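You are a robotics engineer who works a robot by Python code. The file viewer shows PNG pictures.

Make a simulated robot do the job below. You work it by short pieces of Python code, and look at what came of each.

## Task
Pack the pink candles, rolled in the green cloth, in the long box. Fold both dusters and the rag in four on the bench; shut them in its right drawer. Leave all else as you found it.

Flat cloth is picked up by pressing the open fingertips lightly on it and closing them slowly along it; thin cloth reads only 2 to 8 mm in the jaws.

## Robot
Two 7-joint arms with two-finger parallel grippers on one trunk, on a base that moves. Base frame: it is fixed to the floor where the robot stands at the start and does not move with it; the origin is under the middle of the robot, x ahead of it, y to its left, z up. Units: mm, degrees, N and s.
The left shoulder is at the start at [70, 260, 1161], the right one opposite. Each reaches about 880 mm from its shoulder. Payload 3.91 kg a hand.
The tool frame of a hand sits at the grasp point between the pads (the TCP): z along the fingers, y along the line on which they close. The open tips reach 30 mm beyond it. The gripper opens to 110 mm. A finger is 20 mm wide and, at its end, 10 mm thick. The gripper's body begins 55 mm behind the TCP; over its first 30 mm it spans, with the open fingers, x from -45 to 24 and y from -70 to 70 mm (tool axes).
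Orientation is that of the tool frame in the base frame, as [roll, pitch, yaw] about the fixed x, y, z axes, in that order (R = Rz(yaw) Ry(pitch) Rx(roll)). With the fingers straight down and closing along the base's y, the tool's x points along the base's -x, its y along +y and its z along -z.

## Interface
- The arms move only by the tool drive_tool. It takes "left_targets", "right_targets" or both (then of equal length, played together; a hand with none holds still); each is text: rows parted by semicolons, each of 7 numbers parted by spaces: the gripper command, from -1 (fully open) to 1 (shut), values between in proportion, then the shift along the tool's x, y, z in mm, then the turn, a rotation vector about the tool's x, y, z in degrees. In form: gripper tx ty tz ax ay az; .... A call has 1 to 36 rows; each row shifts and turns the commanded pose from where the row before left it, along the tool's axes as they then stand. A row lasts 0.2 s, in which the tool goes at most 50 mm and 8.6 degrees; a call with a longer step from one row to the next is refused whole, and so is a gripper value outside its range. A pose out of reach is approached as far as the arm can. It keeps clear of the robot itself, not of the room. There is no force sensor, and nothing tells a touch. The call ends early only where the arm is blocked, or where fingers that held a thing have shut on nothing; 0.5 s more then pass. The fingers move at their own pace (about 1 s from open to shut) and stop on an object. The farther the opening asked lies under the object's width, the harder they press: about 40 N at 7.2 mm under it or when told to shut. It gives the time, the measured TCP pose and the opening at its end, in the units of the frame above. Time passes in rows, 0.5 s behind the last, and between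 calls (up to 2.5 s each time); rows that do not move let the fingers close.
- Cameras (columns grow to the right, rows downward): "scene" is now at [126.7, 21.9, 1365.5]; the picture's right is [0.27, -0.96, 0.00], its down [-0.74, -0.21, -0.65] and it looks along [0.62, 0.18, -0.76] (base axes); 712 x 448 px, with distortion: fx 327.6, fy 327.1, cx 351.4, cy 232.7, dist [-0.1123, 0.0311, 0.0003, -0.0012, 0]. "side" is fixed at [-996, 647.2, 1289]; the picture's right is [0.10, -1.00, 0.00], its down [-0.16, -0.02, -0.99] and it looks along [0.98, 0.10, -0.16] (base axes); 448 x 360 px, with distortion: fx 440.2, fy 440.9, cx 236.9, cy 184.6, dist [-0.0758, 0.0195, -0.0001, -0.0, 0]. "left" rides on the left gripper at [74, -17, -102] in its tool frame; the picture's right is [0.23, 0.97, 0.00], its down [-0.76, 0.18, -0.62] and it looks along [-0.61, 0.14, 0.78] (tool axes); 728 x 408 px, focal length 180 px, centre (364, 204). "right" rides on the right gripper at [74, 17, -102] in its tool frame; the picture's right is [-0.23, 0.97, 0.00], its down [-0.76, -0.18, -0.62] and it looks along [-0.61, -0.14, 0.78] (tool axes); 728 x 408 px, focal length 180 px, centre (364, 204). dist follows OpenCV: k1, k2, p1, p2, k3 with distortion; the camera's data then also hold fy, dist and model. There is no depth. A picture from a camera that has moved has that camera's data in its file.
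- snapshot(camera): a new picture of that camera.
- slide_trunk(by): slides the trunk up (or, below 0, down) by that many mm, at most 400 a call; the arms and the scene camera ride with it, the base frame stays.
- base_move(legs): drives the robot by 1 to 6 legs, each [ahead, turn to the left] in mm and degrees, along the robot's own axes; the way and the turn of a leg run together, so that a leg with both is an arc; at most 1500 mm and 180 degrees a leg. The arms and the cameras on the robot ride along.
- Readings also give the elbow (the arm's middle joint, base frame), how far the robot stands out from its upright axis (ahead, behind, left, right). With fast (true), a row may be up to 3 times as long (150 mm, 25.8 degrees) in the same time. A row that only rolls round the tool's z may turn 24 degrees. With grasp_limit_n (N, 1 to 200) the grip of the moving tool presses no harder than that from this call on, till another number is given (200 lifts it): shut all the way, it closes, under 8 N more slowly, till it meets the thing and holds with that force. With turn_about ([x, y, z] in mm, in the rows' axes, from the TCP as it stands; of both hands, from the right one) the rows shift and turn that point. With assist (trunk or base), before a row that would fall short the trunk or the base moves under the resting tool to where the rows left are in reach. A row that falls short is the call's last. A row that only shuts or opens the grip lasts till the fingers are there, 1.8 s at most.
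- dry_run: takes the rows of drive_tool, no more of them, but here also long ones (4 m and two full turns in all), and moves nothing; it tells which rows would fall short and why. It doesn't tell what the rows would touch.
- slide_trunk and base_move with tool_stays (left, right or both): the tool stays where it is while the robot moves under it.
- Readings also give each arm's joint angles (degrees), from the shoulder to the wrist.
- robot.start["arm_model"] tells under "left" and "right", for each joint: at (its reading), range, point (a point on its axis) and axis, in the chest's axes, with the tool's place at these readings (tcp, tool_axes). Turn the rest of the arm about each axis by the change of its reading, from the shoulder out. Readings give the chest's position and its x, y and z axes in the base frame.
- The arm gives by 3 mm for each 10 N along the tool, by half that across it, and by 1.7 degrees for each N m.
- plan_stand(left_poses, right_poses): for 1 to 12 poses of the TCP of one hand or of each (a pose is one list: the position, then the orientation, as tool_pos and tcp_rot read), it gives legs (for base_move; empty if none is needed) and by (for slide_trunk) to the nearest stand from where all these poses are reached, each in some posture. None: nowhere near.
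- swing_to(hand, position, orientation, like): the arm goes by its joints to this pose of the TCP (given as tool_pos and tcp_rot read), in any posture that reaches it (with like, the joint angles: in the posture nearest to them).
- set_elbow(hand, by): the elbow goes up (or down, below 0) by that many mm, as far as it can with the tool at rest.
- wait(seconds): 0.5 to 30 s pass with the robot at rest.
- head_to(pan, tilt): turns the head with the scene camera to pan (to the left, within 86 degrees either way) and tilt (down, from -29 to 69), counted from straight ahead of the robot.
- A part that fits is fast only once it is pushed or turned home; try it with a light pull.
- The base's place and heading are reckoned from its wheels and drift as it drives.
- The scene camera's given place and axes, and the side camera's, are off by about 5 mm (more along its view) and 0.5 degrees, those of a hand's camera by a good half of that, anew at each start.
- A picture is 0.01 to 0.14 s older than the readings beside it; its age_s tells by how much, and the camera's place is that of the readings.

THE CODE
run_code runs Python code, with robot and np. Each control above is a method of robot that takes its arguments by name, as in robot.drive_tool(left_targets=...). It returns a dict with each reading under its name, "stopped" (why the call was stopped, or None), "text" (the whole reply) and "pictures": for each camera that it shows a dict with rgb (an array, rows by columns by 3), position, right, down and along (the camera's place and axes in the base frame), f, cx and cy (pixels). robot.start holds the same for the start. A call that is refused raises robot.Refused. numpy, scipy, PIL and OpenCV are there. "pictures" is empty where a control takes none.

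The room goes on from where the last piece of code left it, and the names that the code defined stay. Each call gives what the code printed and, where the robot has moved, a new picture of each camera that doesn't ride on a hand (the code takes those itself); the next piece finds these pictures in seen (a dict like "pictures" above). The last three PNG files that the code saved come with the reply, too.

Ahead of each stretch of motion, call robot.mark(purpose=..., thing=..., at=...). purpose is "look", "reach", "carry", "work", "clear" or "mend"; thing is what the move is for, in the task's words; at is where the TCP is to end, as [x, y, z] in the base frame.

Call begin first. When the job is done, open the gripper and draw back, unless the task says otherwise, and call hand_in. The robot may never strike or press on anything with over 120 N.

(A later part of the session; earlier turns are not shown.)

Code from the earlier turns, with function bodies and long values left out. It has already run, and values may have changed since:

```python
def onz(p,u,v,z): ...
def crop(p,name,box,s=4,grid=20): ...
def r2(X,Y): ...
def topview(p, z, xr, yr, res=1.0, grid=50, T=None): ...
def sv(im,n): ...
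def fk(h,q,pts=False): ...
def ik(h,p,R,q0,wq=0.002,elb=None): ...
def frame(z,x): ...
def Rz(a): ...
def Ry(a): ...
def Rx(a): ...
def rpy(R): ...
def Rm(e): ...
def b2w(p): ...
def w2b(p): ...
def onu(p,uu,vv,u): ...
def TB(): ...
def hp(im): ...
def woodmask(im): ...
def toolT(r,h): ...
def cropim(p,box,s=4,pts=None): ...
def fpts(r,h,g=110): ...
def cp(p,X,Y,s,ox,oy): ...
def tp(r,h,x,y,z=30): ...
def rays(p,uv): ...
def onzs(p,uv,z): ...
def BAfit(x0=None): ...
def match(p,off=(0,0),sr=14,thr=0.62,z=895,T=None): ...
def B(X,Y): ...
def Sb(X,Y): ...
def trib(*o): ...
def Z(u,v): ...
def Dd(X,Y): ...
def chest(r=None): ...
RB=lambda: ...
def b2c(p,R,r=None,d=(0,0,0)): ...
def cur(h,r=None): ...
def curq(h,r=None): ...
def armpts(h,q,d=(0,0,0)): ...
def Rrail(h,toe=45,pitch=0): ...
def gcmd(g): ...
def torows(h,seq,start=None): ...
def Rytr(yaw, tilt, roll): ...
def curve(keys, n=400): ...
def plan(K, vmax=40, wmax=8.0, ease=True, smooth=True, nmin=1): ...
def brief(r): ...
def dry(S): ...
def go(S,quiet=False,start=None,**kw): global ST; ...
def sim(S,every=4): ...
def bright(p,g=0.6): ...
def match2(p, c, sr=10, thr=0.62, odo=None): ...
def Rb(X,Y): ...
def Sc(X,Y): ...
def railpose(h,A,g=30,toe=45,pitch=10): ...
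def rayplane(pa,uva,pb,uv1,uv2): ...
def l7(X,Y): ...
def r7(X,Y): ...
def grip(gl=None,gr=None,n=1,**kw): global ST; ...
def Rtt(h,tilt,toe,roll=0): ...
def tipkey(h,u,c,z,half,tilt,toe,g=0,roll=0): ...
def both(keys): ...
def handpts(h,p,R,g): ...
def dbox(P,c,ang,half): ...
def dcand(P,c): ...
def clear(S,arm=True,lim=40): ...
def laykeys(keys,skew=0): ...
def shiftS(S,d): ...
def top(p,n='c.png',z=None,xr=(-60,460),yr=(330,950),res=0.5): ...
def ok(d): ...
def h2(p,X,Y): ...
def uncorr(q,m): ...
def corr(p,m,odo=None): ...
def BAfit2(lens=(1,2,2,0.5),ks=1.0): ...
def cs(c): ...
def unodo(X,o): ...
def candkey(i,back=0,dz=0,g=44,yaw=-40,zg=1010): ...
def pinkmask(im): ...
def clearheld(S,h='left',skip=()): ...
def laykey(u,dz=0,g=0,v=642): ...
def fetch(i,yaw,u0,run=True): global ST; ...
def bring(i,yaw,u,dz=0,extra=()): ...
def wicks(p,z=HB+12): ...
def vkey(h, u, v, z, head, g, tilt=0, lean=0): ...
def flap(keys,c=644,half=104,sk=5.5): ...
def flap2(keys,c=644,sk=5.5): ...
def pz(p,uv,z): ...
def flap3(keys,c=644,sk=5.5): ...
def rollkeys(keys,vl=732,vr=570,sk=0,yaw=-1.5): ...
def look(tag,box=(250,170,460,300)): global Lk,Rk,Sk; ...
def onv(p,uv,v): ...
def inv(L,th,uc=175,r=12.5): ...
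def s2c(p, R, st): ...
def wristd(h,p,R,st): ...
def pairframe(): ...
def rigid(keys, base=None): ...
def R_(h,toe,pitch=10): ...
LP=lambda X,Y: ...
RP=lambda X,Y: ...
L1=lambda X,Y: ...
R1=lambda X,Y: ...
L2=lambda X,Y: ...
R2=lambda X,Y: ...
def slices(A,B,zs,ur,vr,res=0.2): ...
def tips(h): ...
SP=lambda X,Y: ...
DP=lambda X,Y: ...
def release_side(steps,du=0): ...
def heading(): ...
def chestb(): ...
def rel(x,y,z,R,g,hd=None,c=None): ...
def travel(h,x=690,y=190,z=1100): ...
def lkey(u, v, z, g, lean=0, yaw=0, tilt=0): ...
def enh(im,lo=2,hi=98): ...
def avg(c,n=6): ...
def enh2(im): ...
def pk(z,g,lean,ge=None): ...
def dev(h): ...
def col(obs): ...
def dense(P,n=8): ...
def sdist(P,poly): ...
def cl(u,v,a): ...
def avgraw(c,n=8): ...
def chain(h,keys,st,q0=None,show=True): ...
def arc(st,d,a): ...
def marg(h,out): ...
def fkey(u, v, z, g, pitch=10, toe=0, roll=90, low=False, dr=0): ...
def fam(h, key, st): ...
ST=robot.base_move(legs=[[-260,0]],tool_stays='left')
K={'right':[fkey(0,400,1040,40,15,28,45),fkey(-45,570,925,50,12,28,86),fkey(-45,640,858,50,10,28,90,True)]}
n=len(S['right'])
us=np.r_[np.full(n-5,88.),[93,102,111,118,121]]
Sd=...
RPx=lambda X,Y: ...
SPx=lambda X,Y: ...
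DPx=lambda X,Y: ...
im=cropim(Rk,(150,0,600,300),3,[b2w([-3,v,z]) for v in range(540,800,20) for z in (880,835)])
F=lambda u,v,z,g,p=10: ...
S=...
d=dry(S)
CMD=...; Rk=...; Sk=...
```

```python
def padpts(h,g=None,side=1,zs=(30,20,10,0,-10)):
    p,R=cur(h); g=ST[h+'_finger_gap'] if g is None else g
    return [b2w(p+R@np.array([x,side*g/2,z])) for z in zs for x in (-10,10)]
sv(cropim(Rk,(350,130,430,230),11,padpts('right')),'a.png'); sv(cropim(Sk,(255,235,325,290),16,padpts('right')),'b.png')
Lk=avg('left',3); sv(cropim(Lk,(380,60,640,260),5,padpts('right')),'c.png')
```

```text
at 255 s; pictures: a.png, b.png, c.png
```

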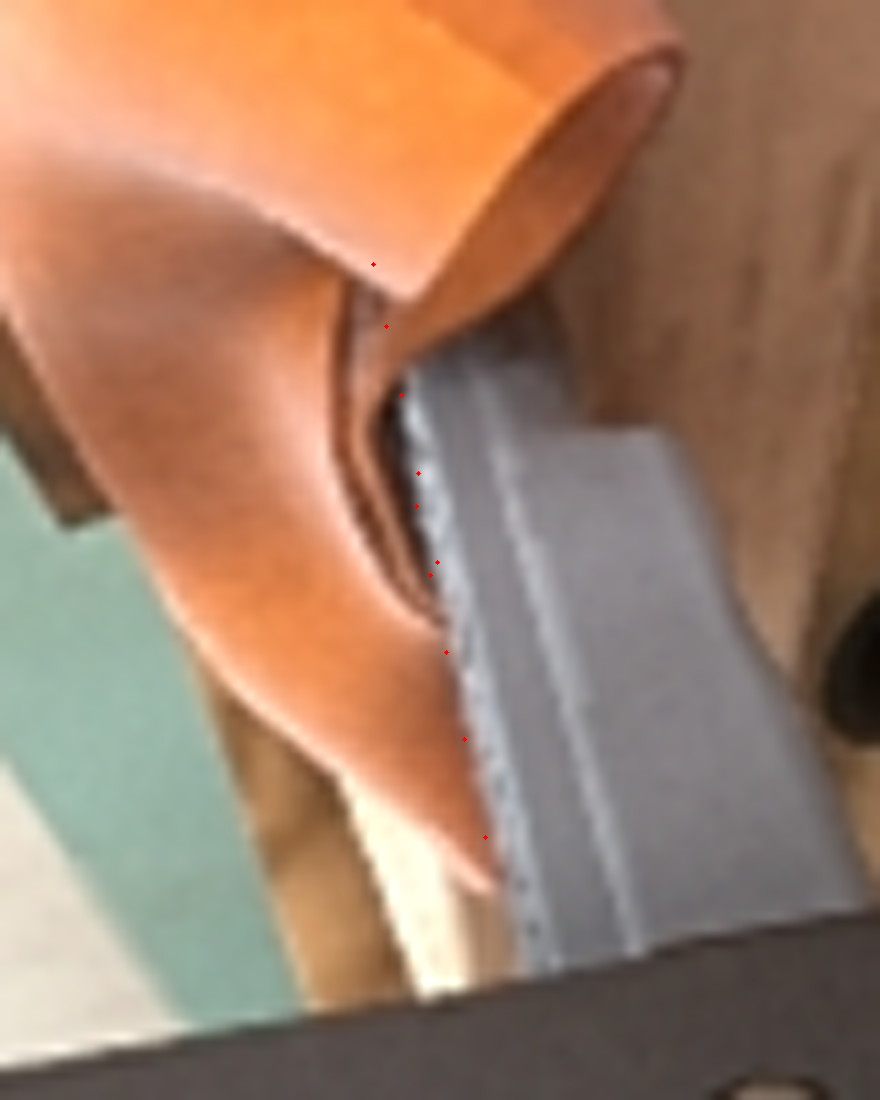

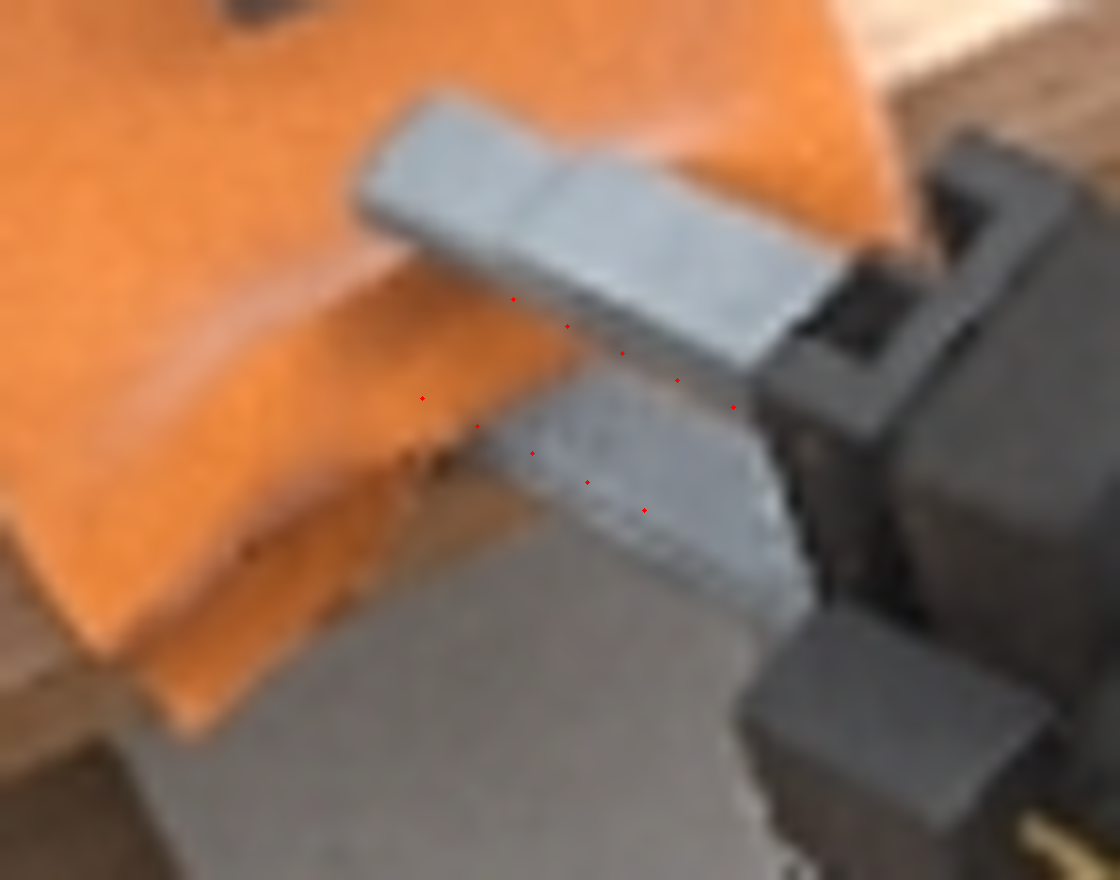

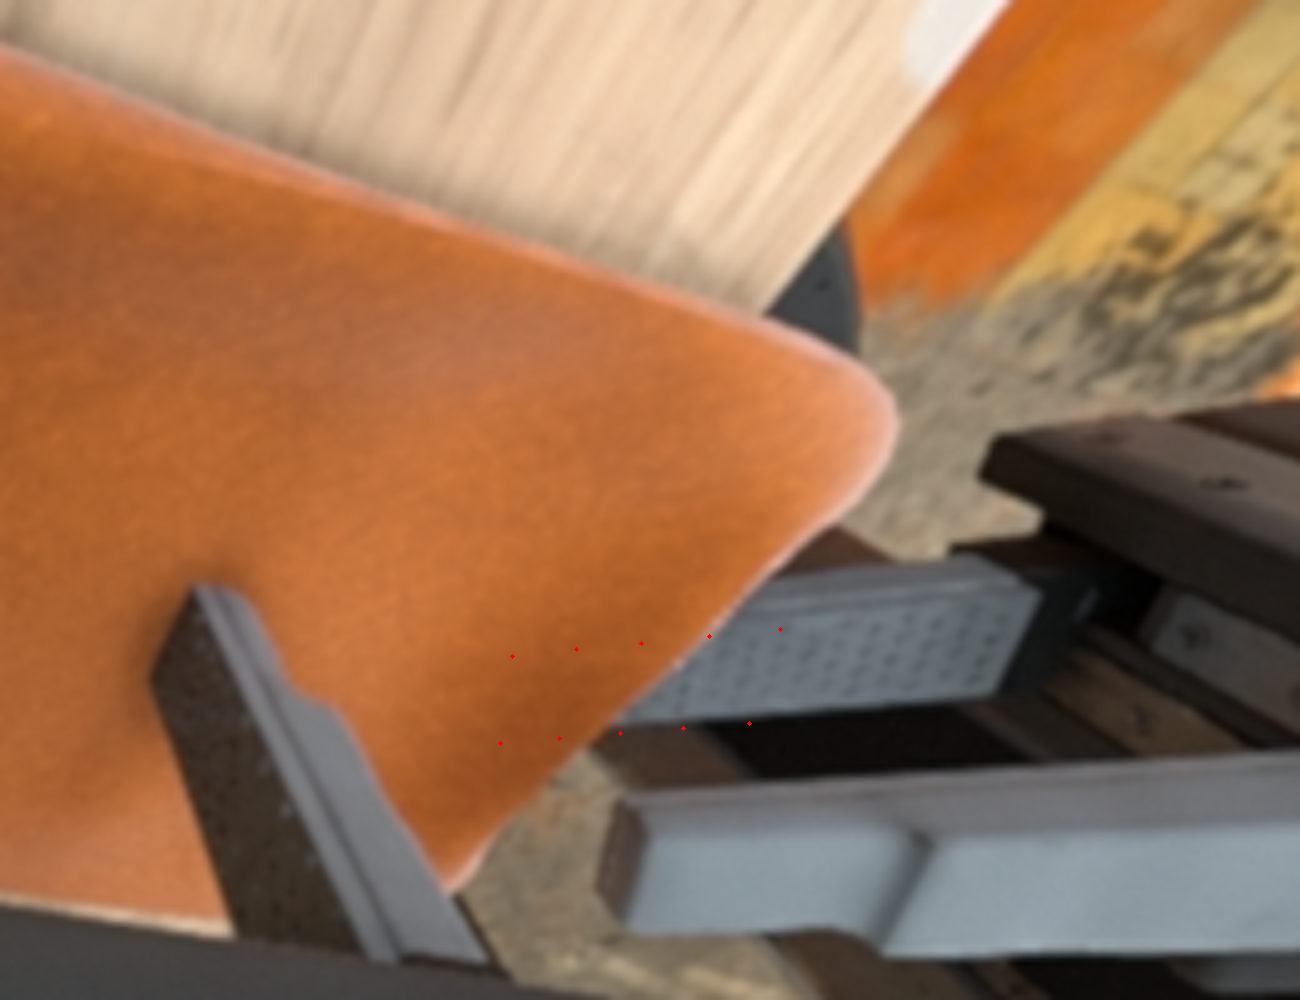

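```python
S={'right':[F(-16,662,879,40,9),F(-24,661,880.5,40,7),F(-31,660,881,40,5),F(-34,660,881,40,4)]}
go(S,start=CMD); CMD['right']=S['right'][-1][:2]; dev('right')
def lk3():
    global Rk,Sk,Lk
    Rk=avg('right',3); Sk=avg('scene',3); Lk=avg('left',3)
    sv(cropim(Rk,(290,60,470,240),6,padpts('right')),'a.png'); sv(cropim(Sk,(245,225,335,295),13,padpts('right')),'b.png'); sv(cropim(Lk,(380,60,640,260),5,padpts('right')),'c.png')
lk3()
```

```text
left [105.7 660.9 912.4] z [  -0.    0. -100.] x [   1. -100.   -0.] gap 90.0 q [  90.   17. -122.   77.  -59.    7.  -88.] elb [  57.  859. 1296.]
right [-57.1 645.4 902.1] z [88. 47. -6.] x [ 47. -88.  -3.] gap 40.3 q [  38.   16. -103.   90.   35.   -8.  -48.] elb [-408.  340. 1014.]
t 255.6 stopped None chest [-495.8  777.5 1311.7]
right dpos [ 2.  -0.5 -0.7] drot(bench axes) [-0.3  0.  -0.1] tip [-30.6 659.4 900.2] gap 40.3
at 256 s; pictures: scene, side, a.png, b.png, c.png
```

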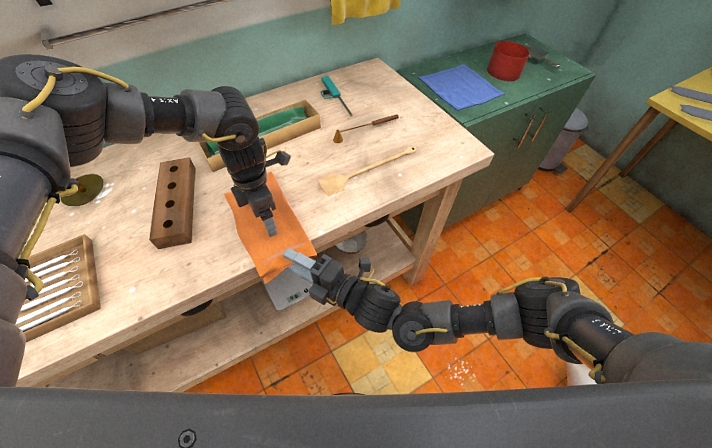

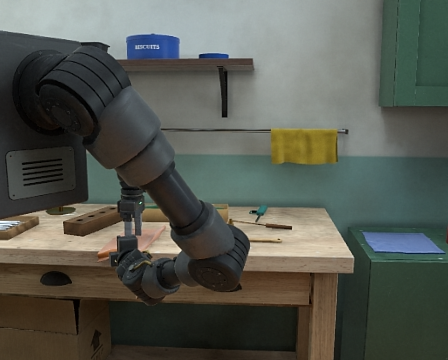

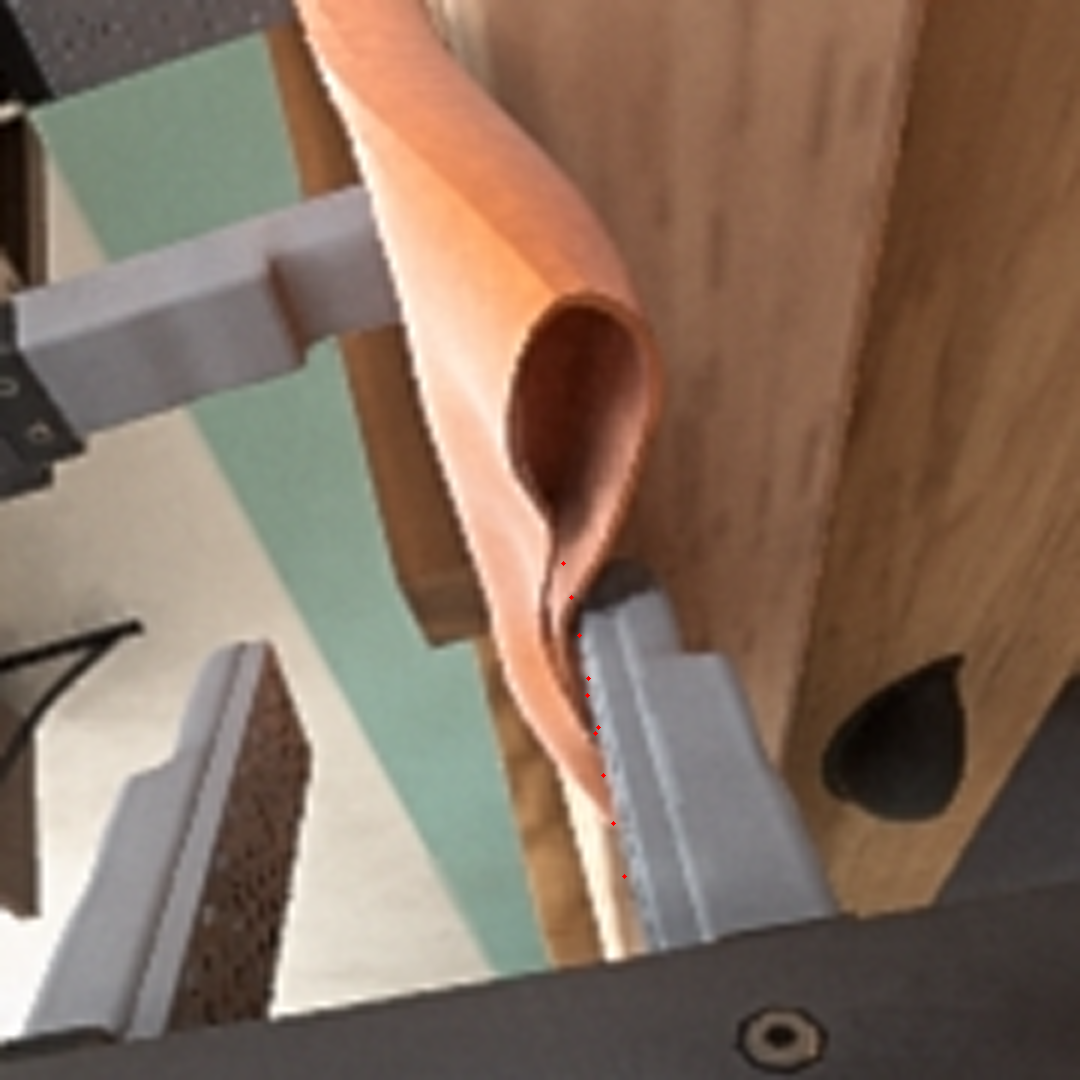

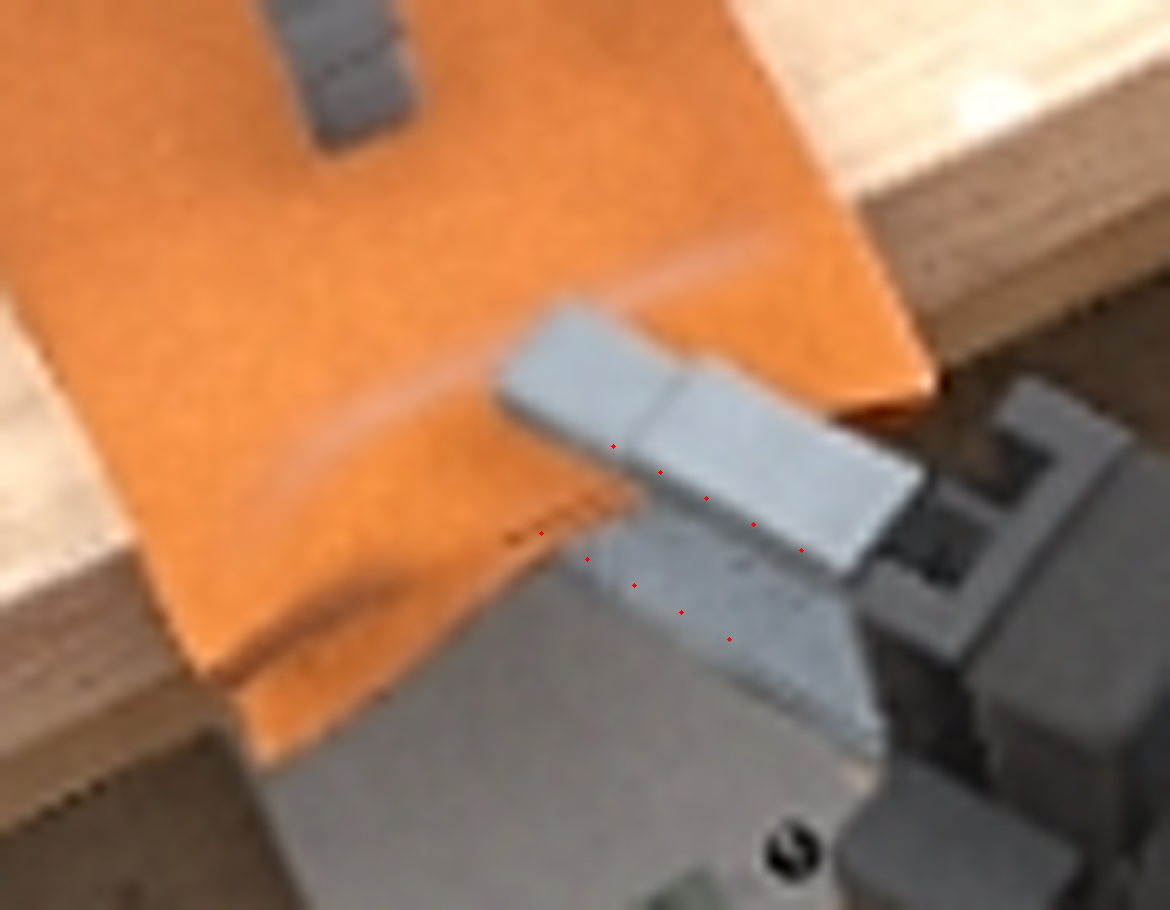

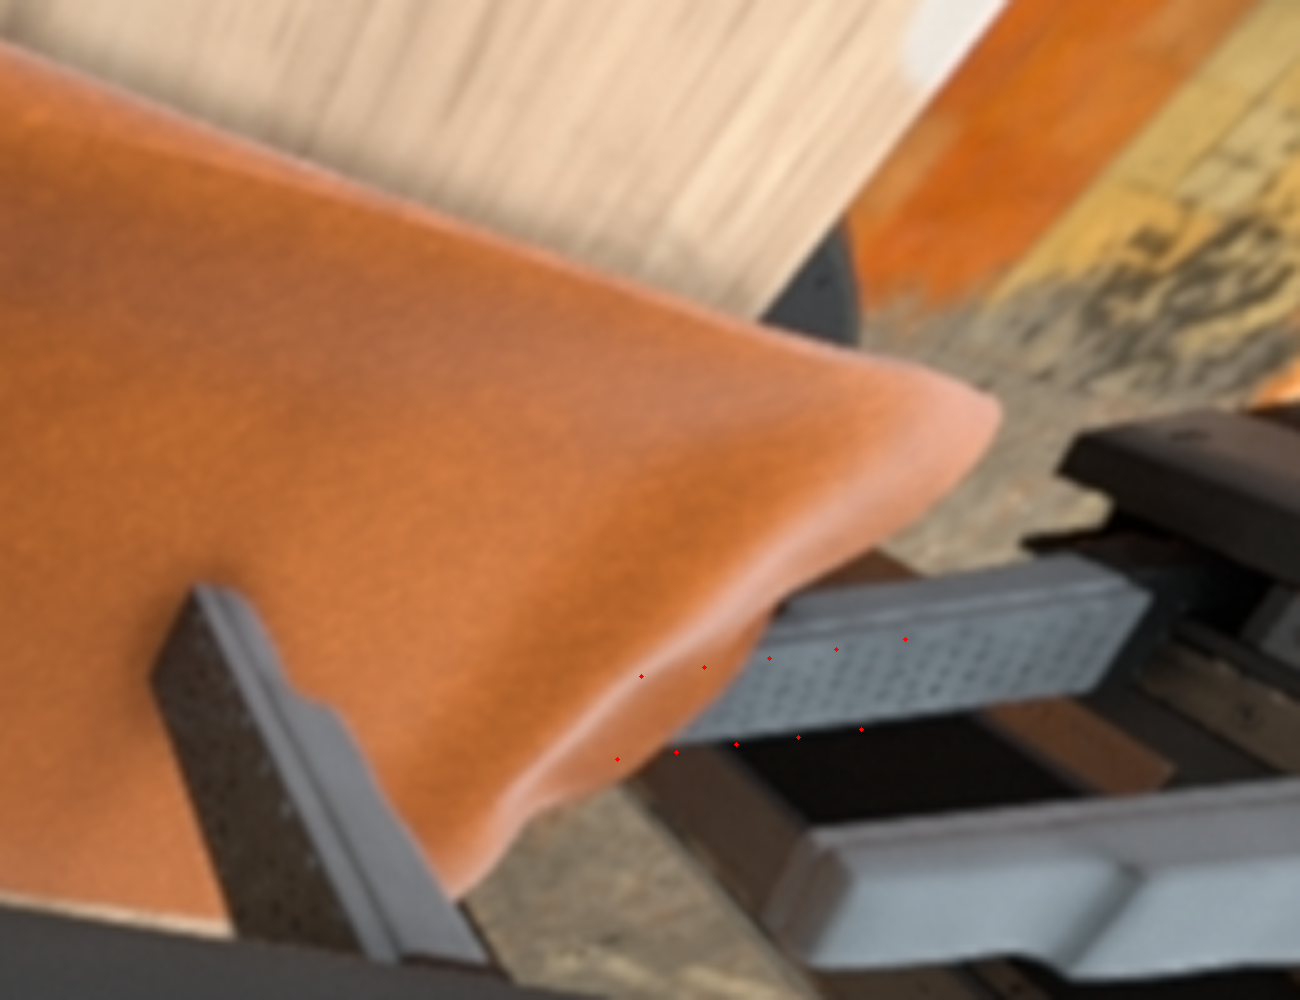

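```python
S={'right':[F(-33.5,653,882.5,40,2),F(-31,646,884,40,1),F(-27,656,884.5,40,0),F(-22,668,884.5,40,0),F(-18,678,884,40,0),F(-15,671,883.5,40,0),F(-13,666,883,40,0)]}
go(S,start=CMD); CMD['right']=S['right'][-1][:2]; dev('right'); lk3()
```

```text
left [105.8 661.1 912.4] z [  -0.    0. -100.] x [   1. -100.   -0.] gap 90.0 q [  90.   17. -122.   77.  -59.    7.  -88.] elb [  57.  859. 1296.]
right [-37.7 651.9 902.8] z [88. 47. -0.] x [ 47. -88.  -0.] gap 40.3 q [  37.   13. -101.   84.   36.   -3.  -48.] elb [-399.  359. 1009.]
t 257.5 stopped None chest [-495.7  777.7 1311.7]
right dpos [ 1.8 -0.  -0.2] drot(bench axes) [-0.1  0.1 -0.1] tip [-11.2 666.  902.7] gap 40.3
at 257 s; pictures: scene, side, a.png, b.png, c.png
```

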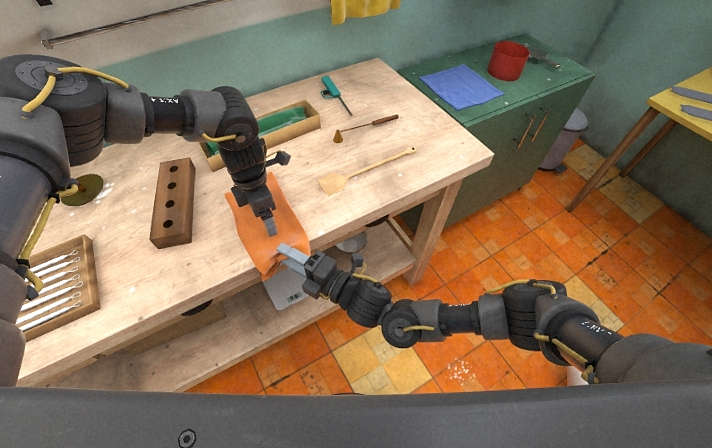

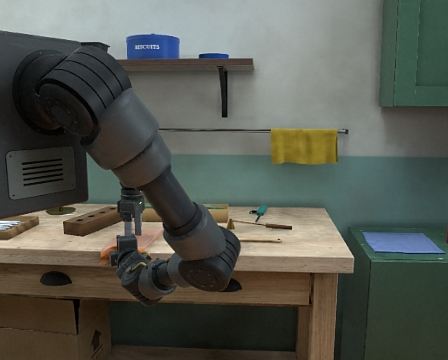

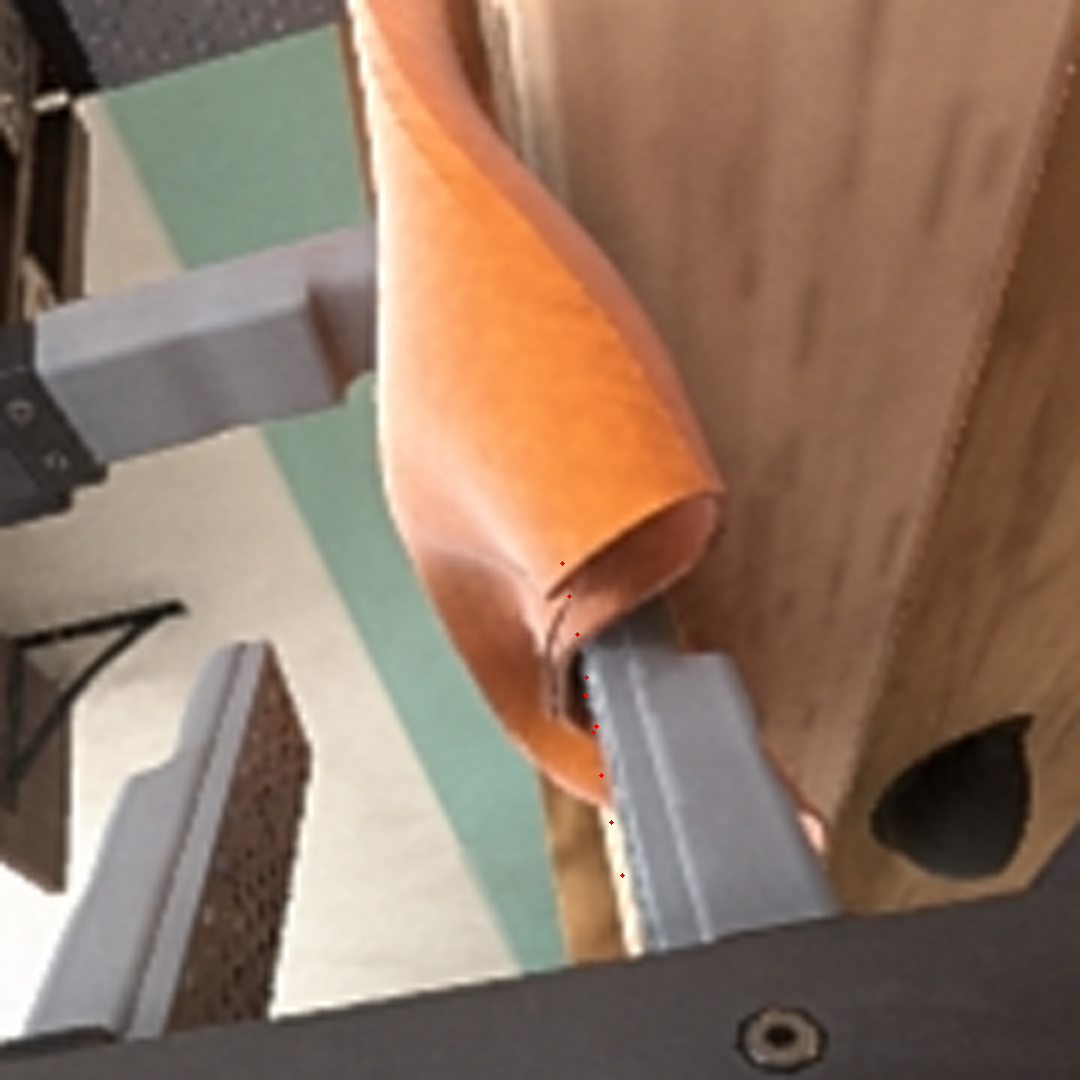

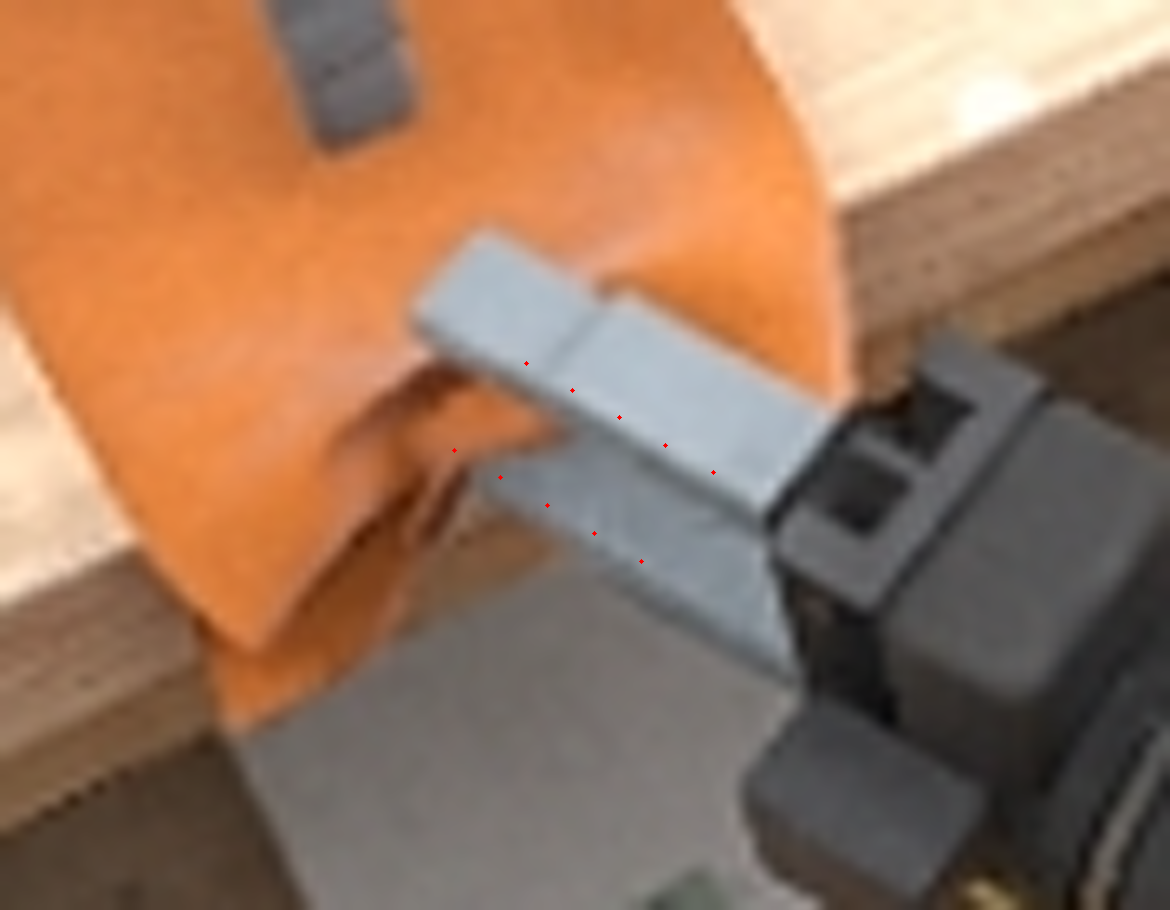

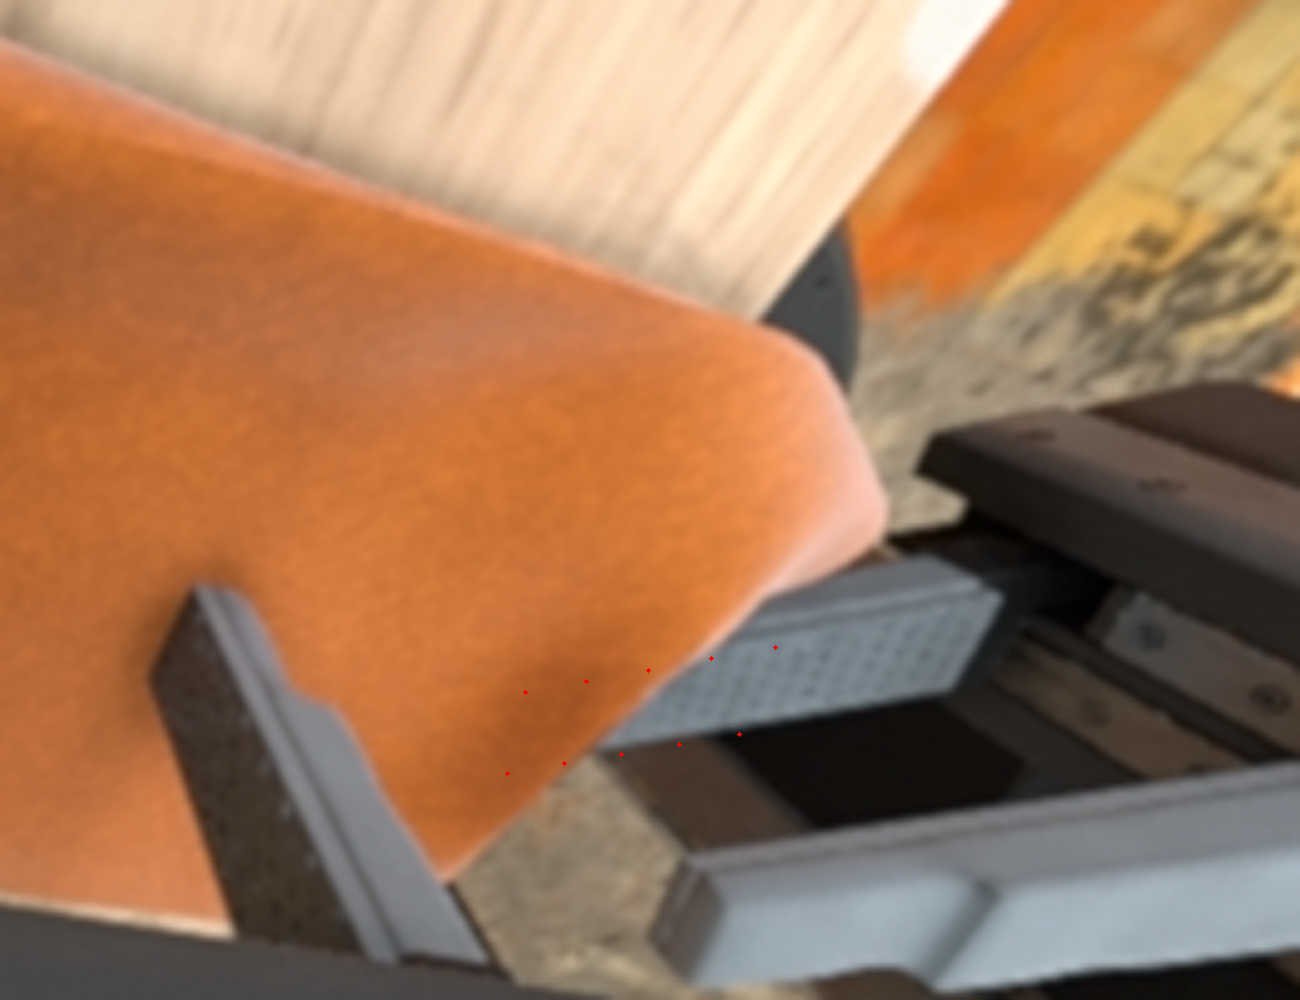

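```python
S={'right':[F(-17,665,883,36,1),F(-21,664,883,28,2),F(-23,664,883,20,3),F(-23,664,883,14,3)]}
go(S,start=CMD); CMD['right']=S['right'][-1][:2]; dev('right'); lk3()
```

```text
left [105.8 661.  912.4] z [  -0.    0. -100.] x [   1. -100.   -0.] gap 90.0 q [  90.   17. -122.   77.  -59.    7.  -88.] elb [  57.  859. 1296.]
right [-47.3 650.  891.3] z [88. 47. -4.] x [ 47. -88.  -3.] gap 14.3 q [  36.   14. -101.   86.   35.   -4.  -47.] elb [-405.  355. 1007.]
t 258.7 stopped None chest [-495.7  777.5 1311.7]
right dpos [ 1.8  0.1 -0.1] drot(bench axes) [ 0.1 -0.1 -0.1] tip [-20.8 664.1 890. ] gap 14.3
at 259 s; pictures: scene, side, a.png, b.png, c.png
```

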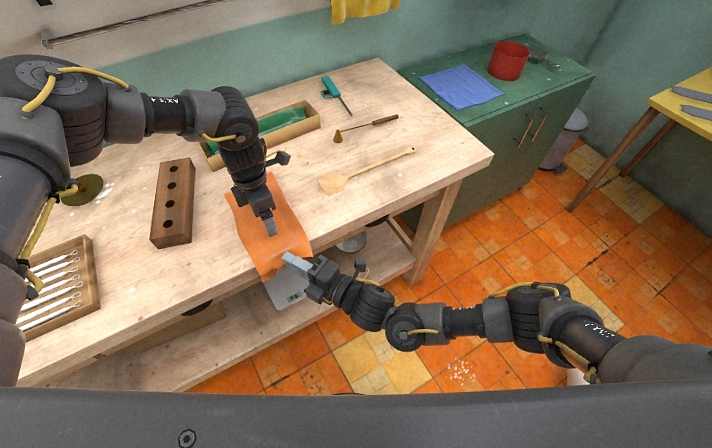

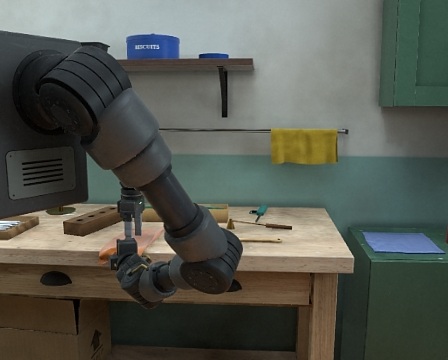

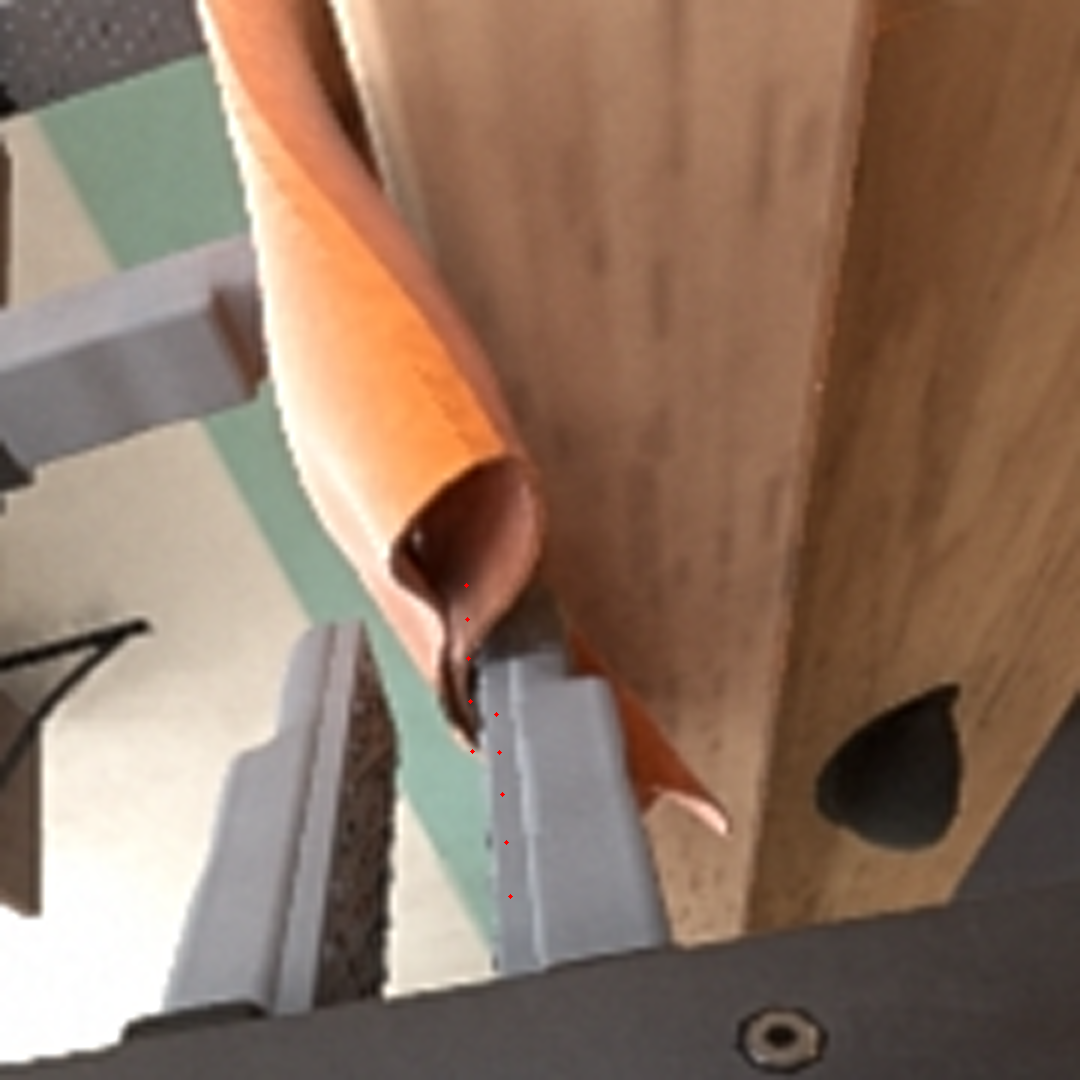

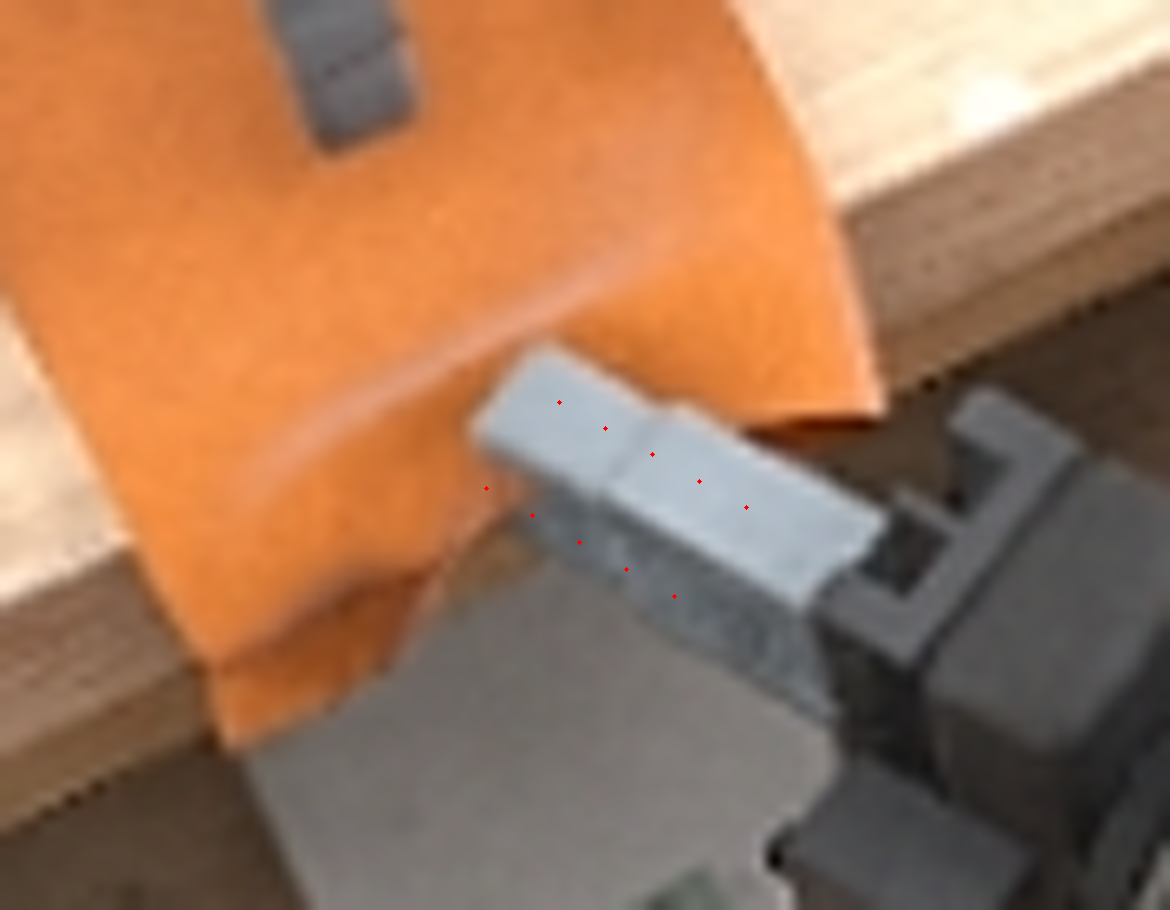

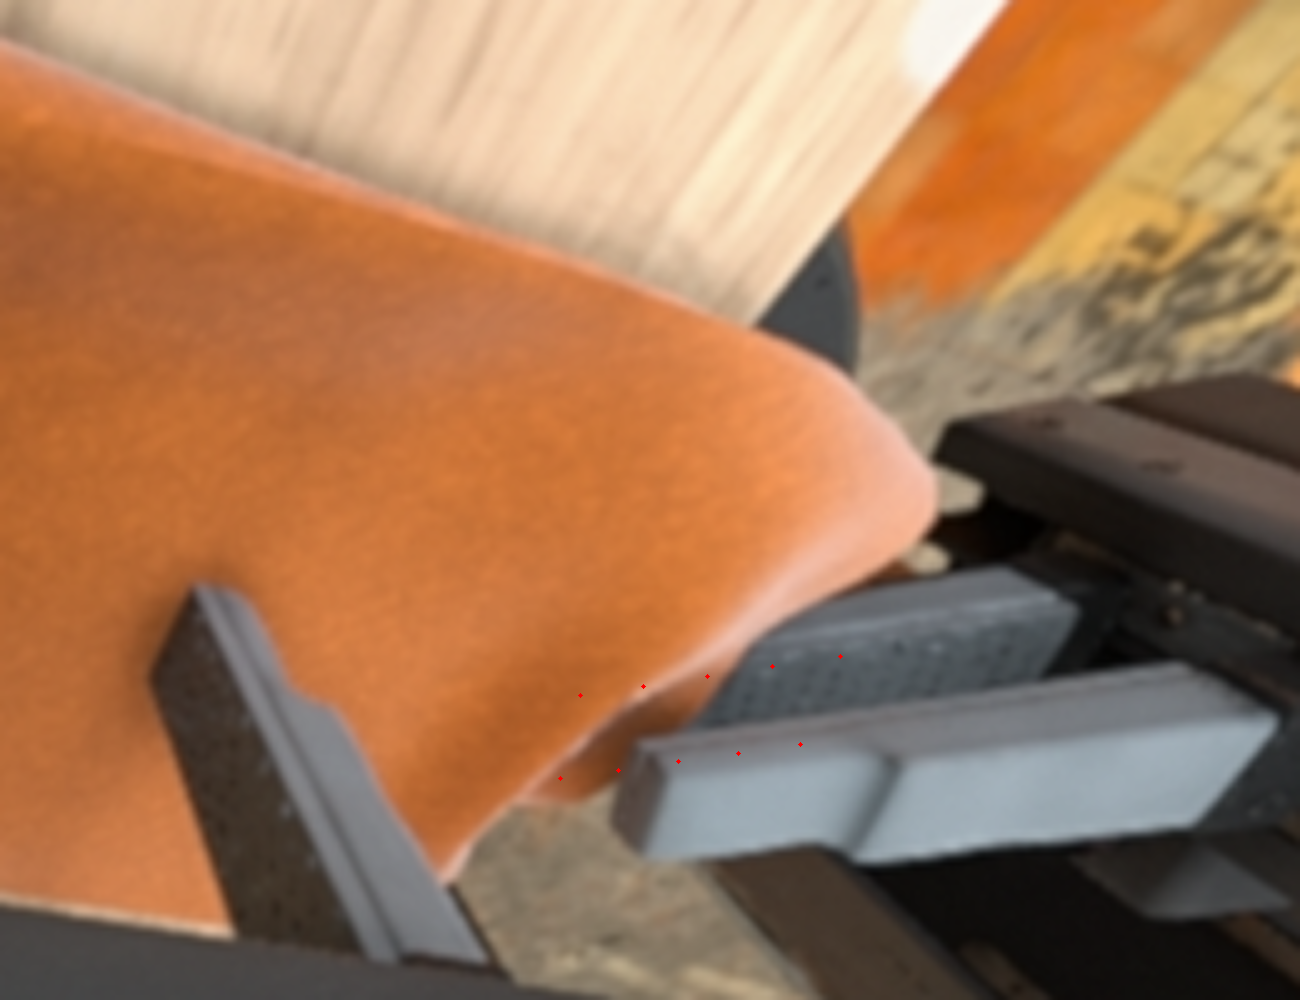

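```python
S={'right':[F(-23,664,883,7,3),F(-23,664,883,0,3),F(-23,664,883,0,3)]}
go(S,start=CMD); CMD['right']=S['right'][-1][:2]; dev('right'); lk3()
```

```text
left [105.8 661.  912.4] z [  -0.    0. -100.] x [   1. -100.   -0.] gap 90.0 q [  90.   17. -122.   77.  -59.    7.  -88.] elb [  57.  859. 1296.]
right [-47.2 650.1 884. ] z [88. 47. -4.] x [ 47. -88.  -3.] gap 2.6 q [  36.   14. -101.   84.   35.   -3.  -47.] elb [-407.  359. 1005.]
t 259.4 stopped None chest [-495.8  777.5 1311.7]
right dpos [ 2.2  0.2 -0.4] drot(bench axes) [ 0.2 -0.2 -0.1] tip [-20.8 664.2 882.7] gap 2.6
at 260 s; pictures: scene, side, a.png, b.png, c.png
```

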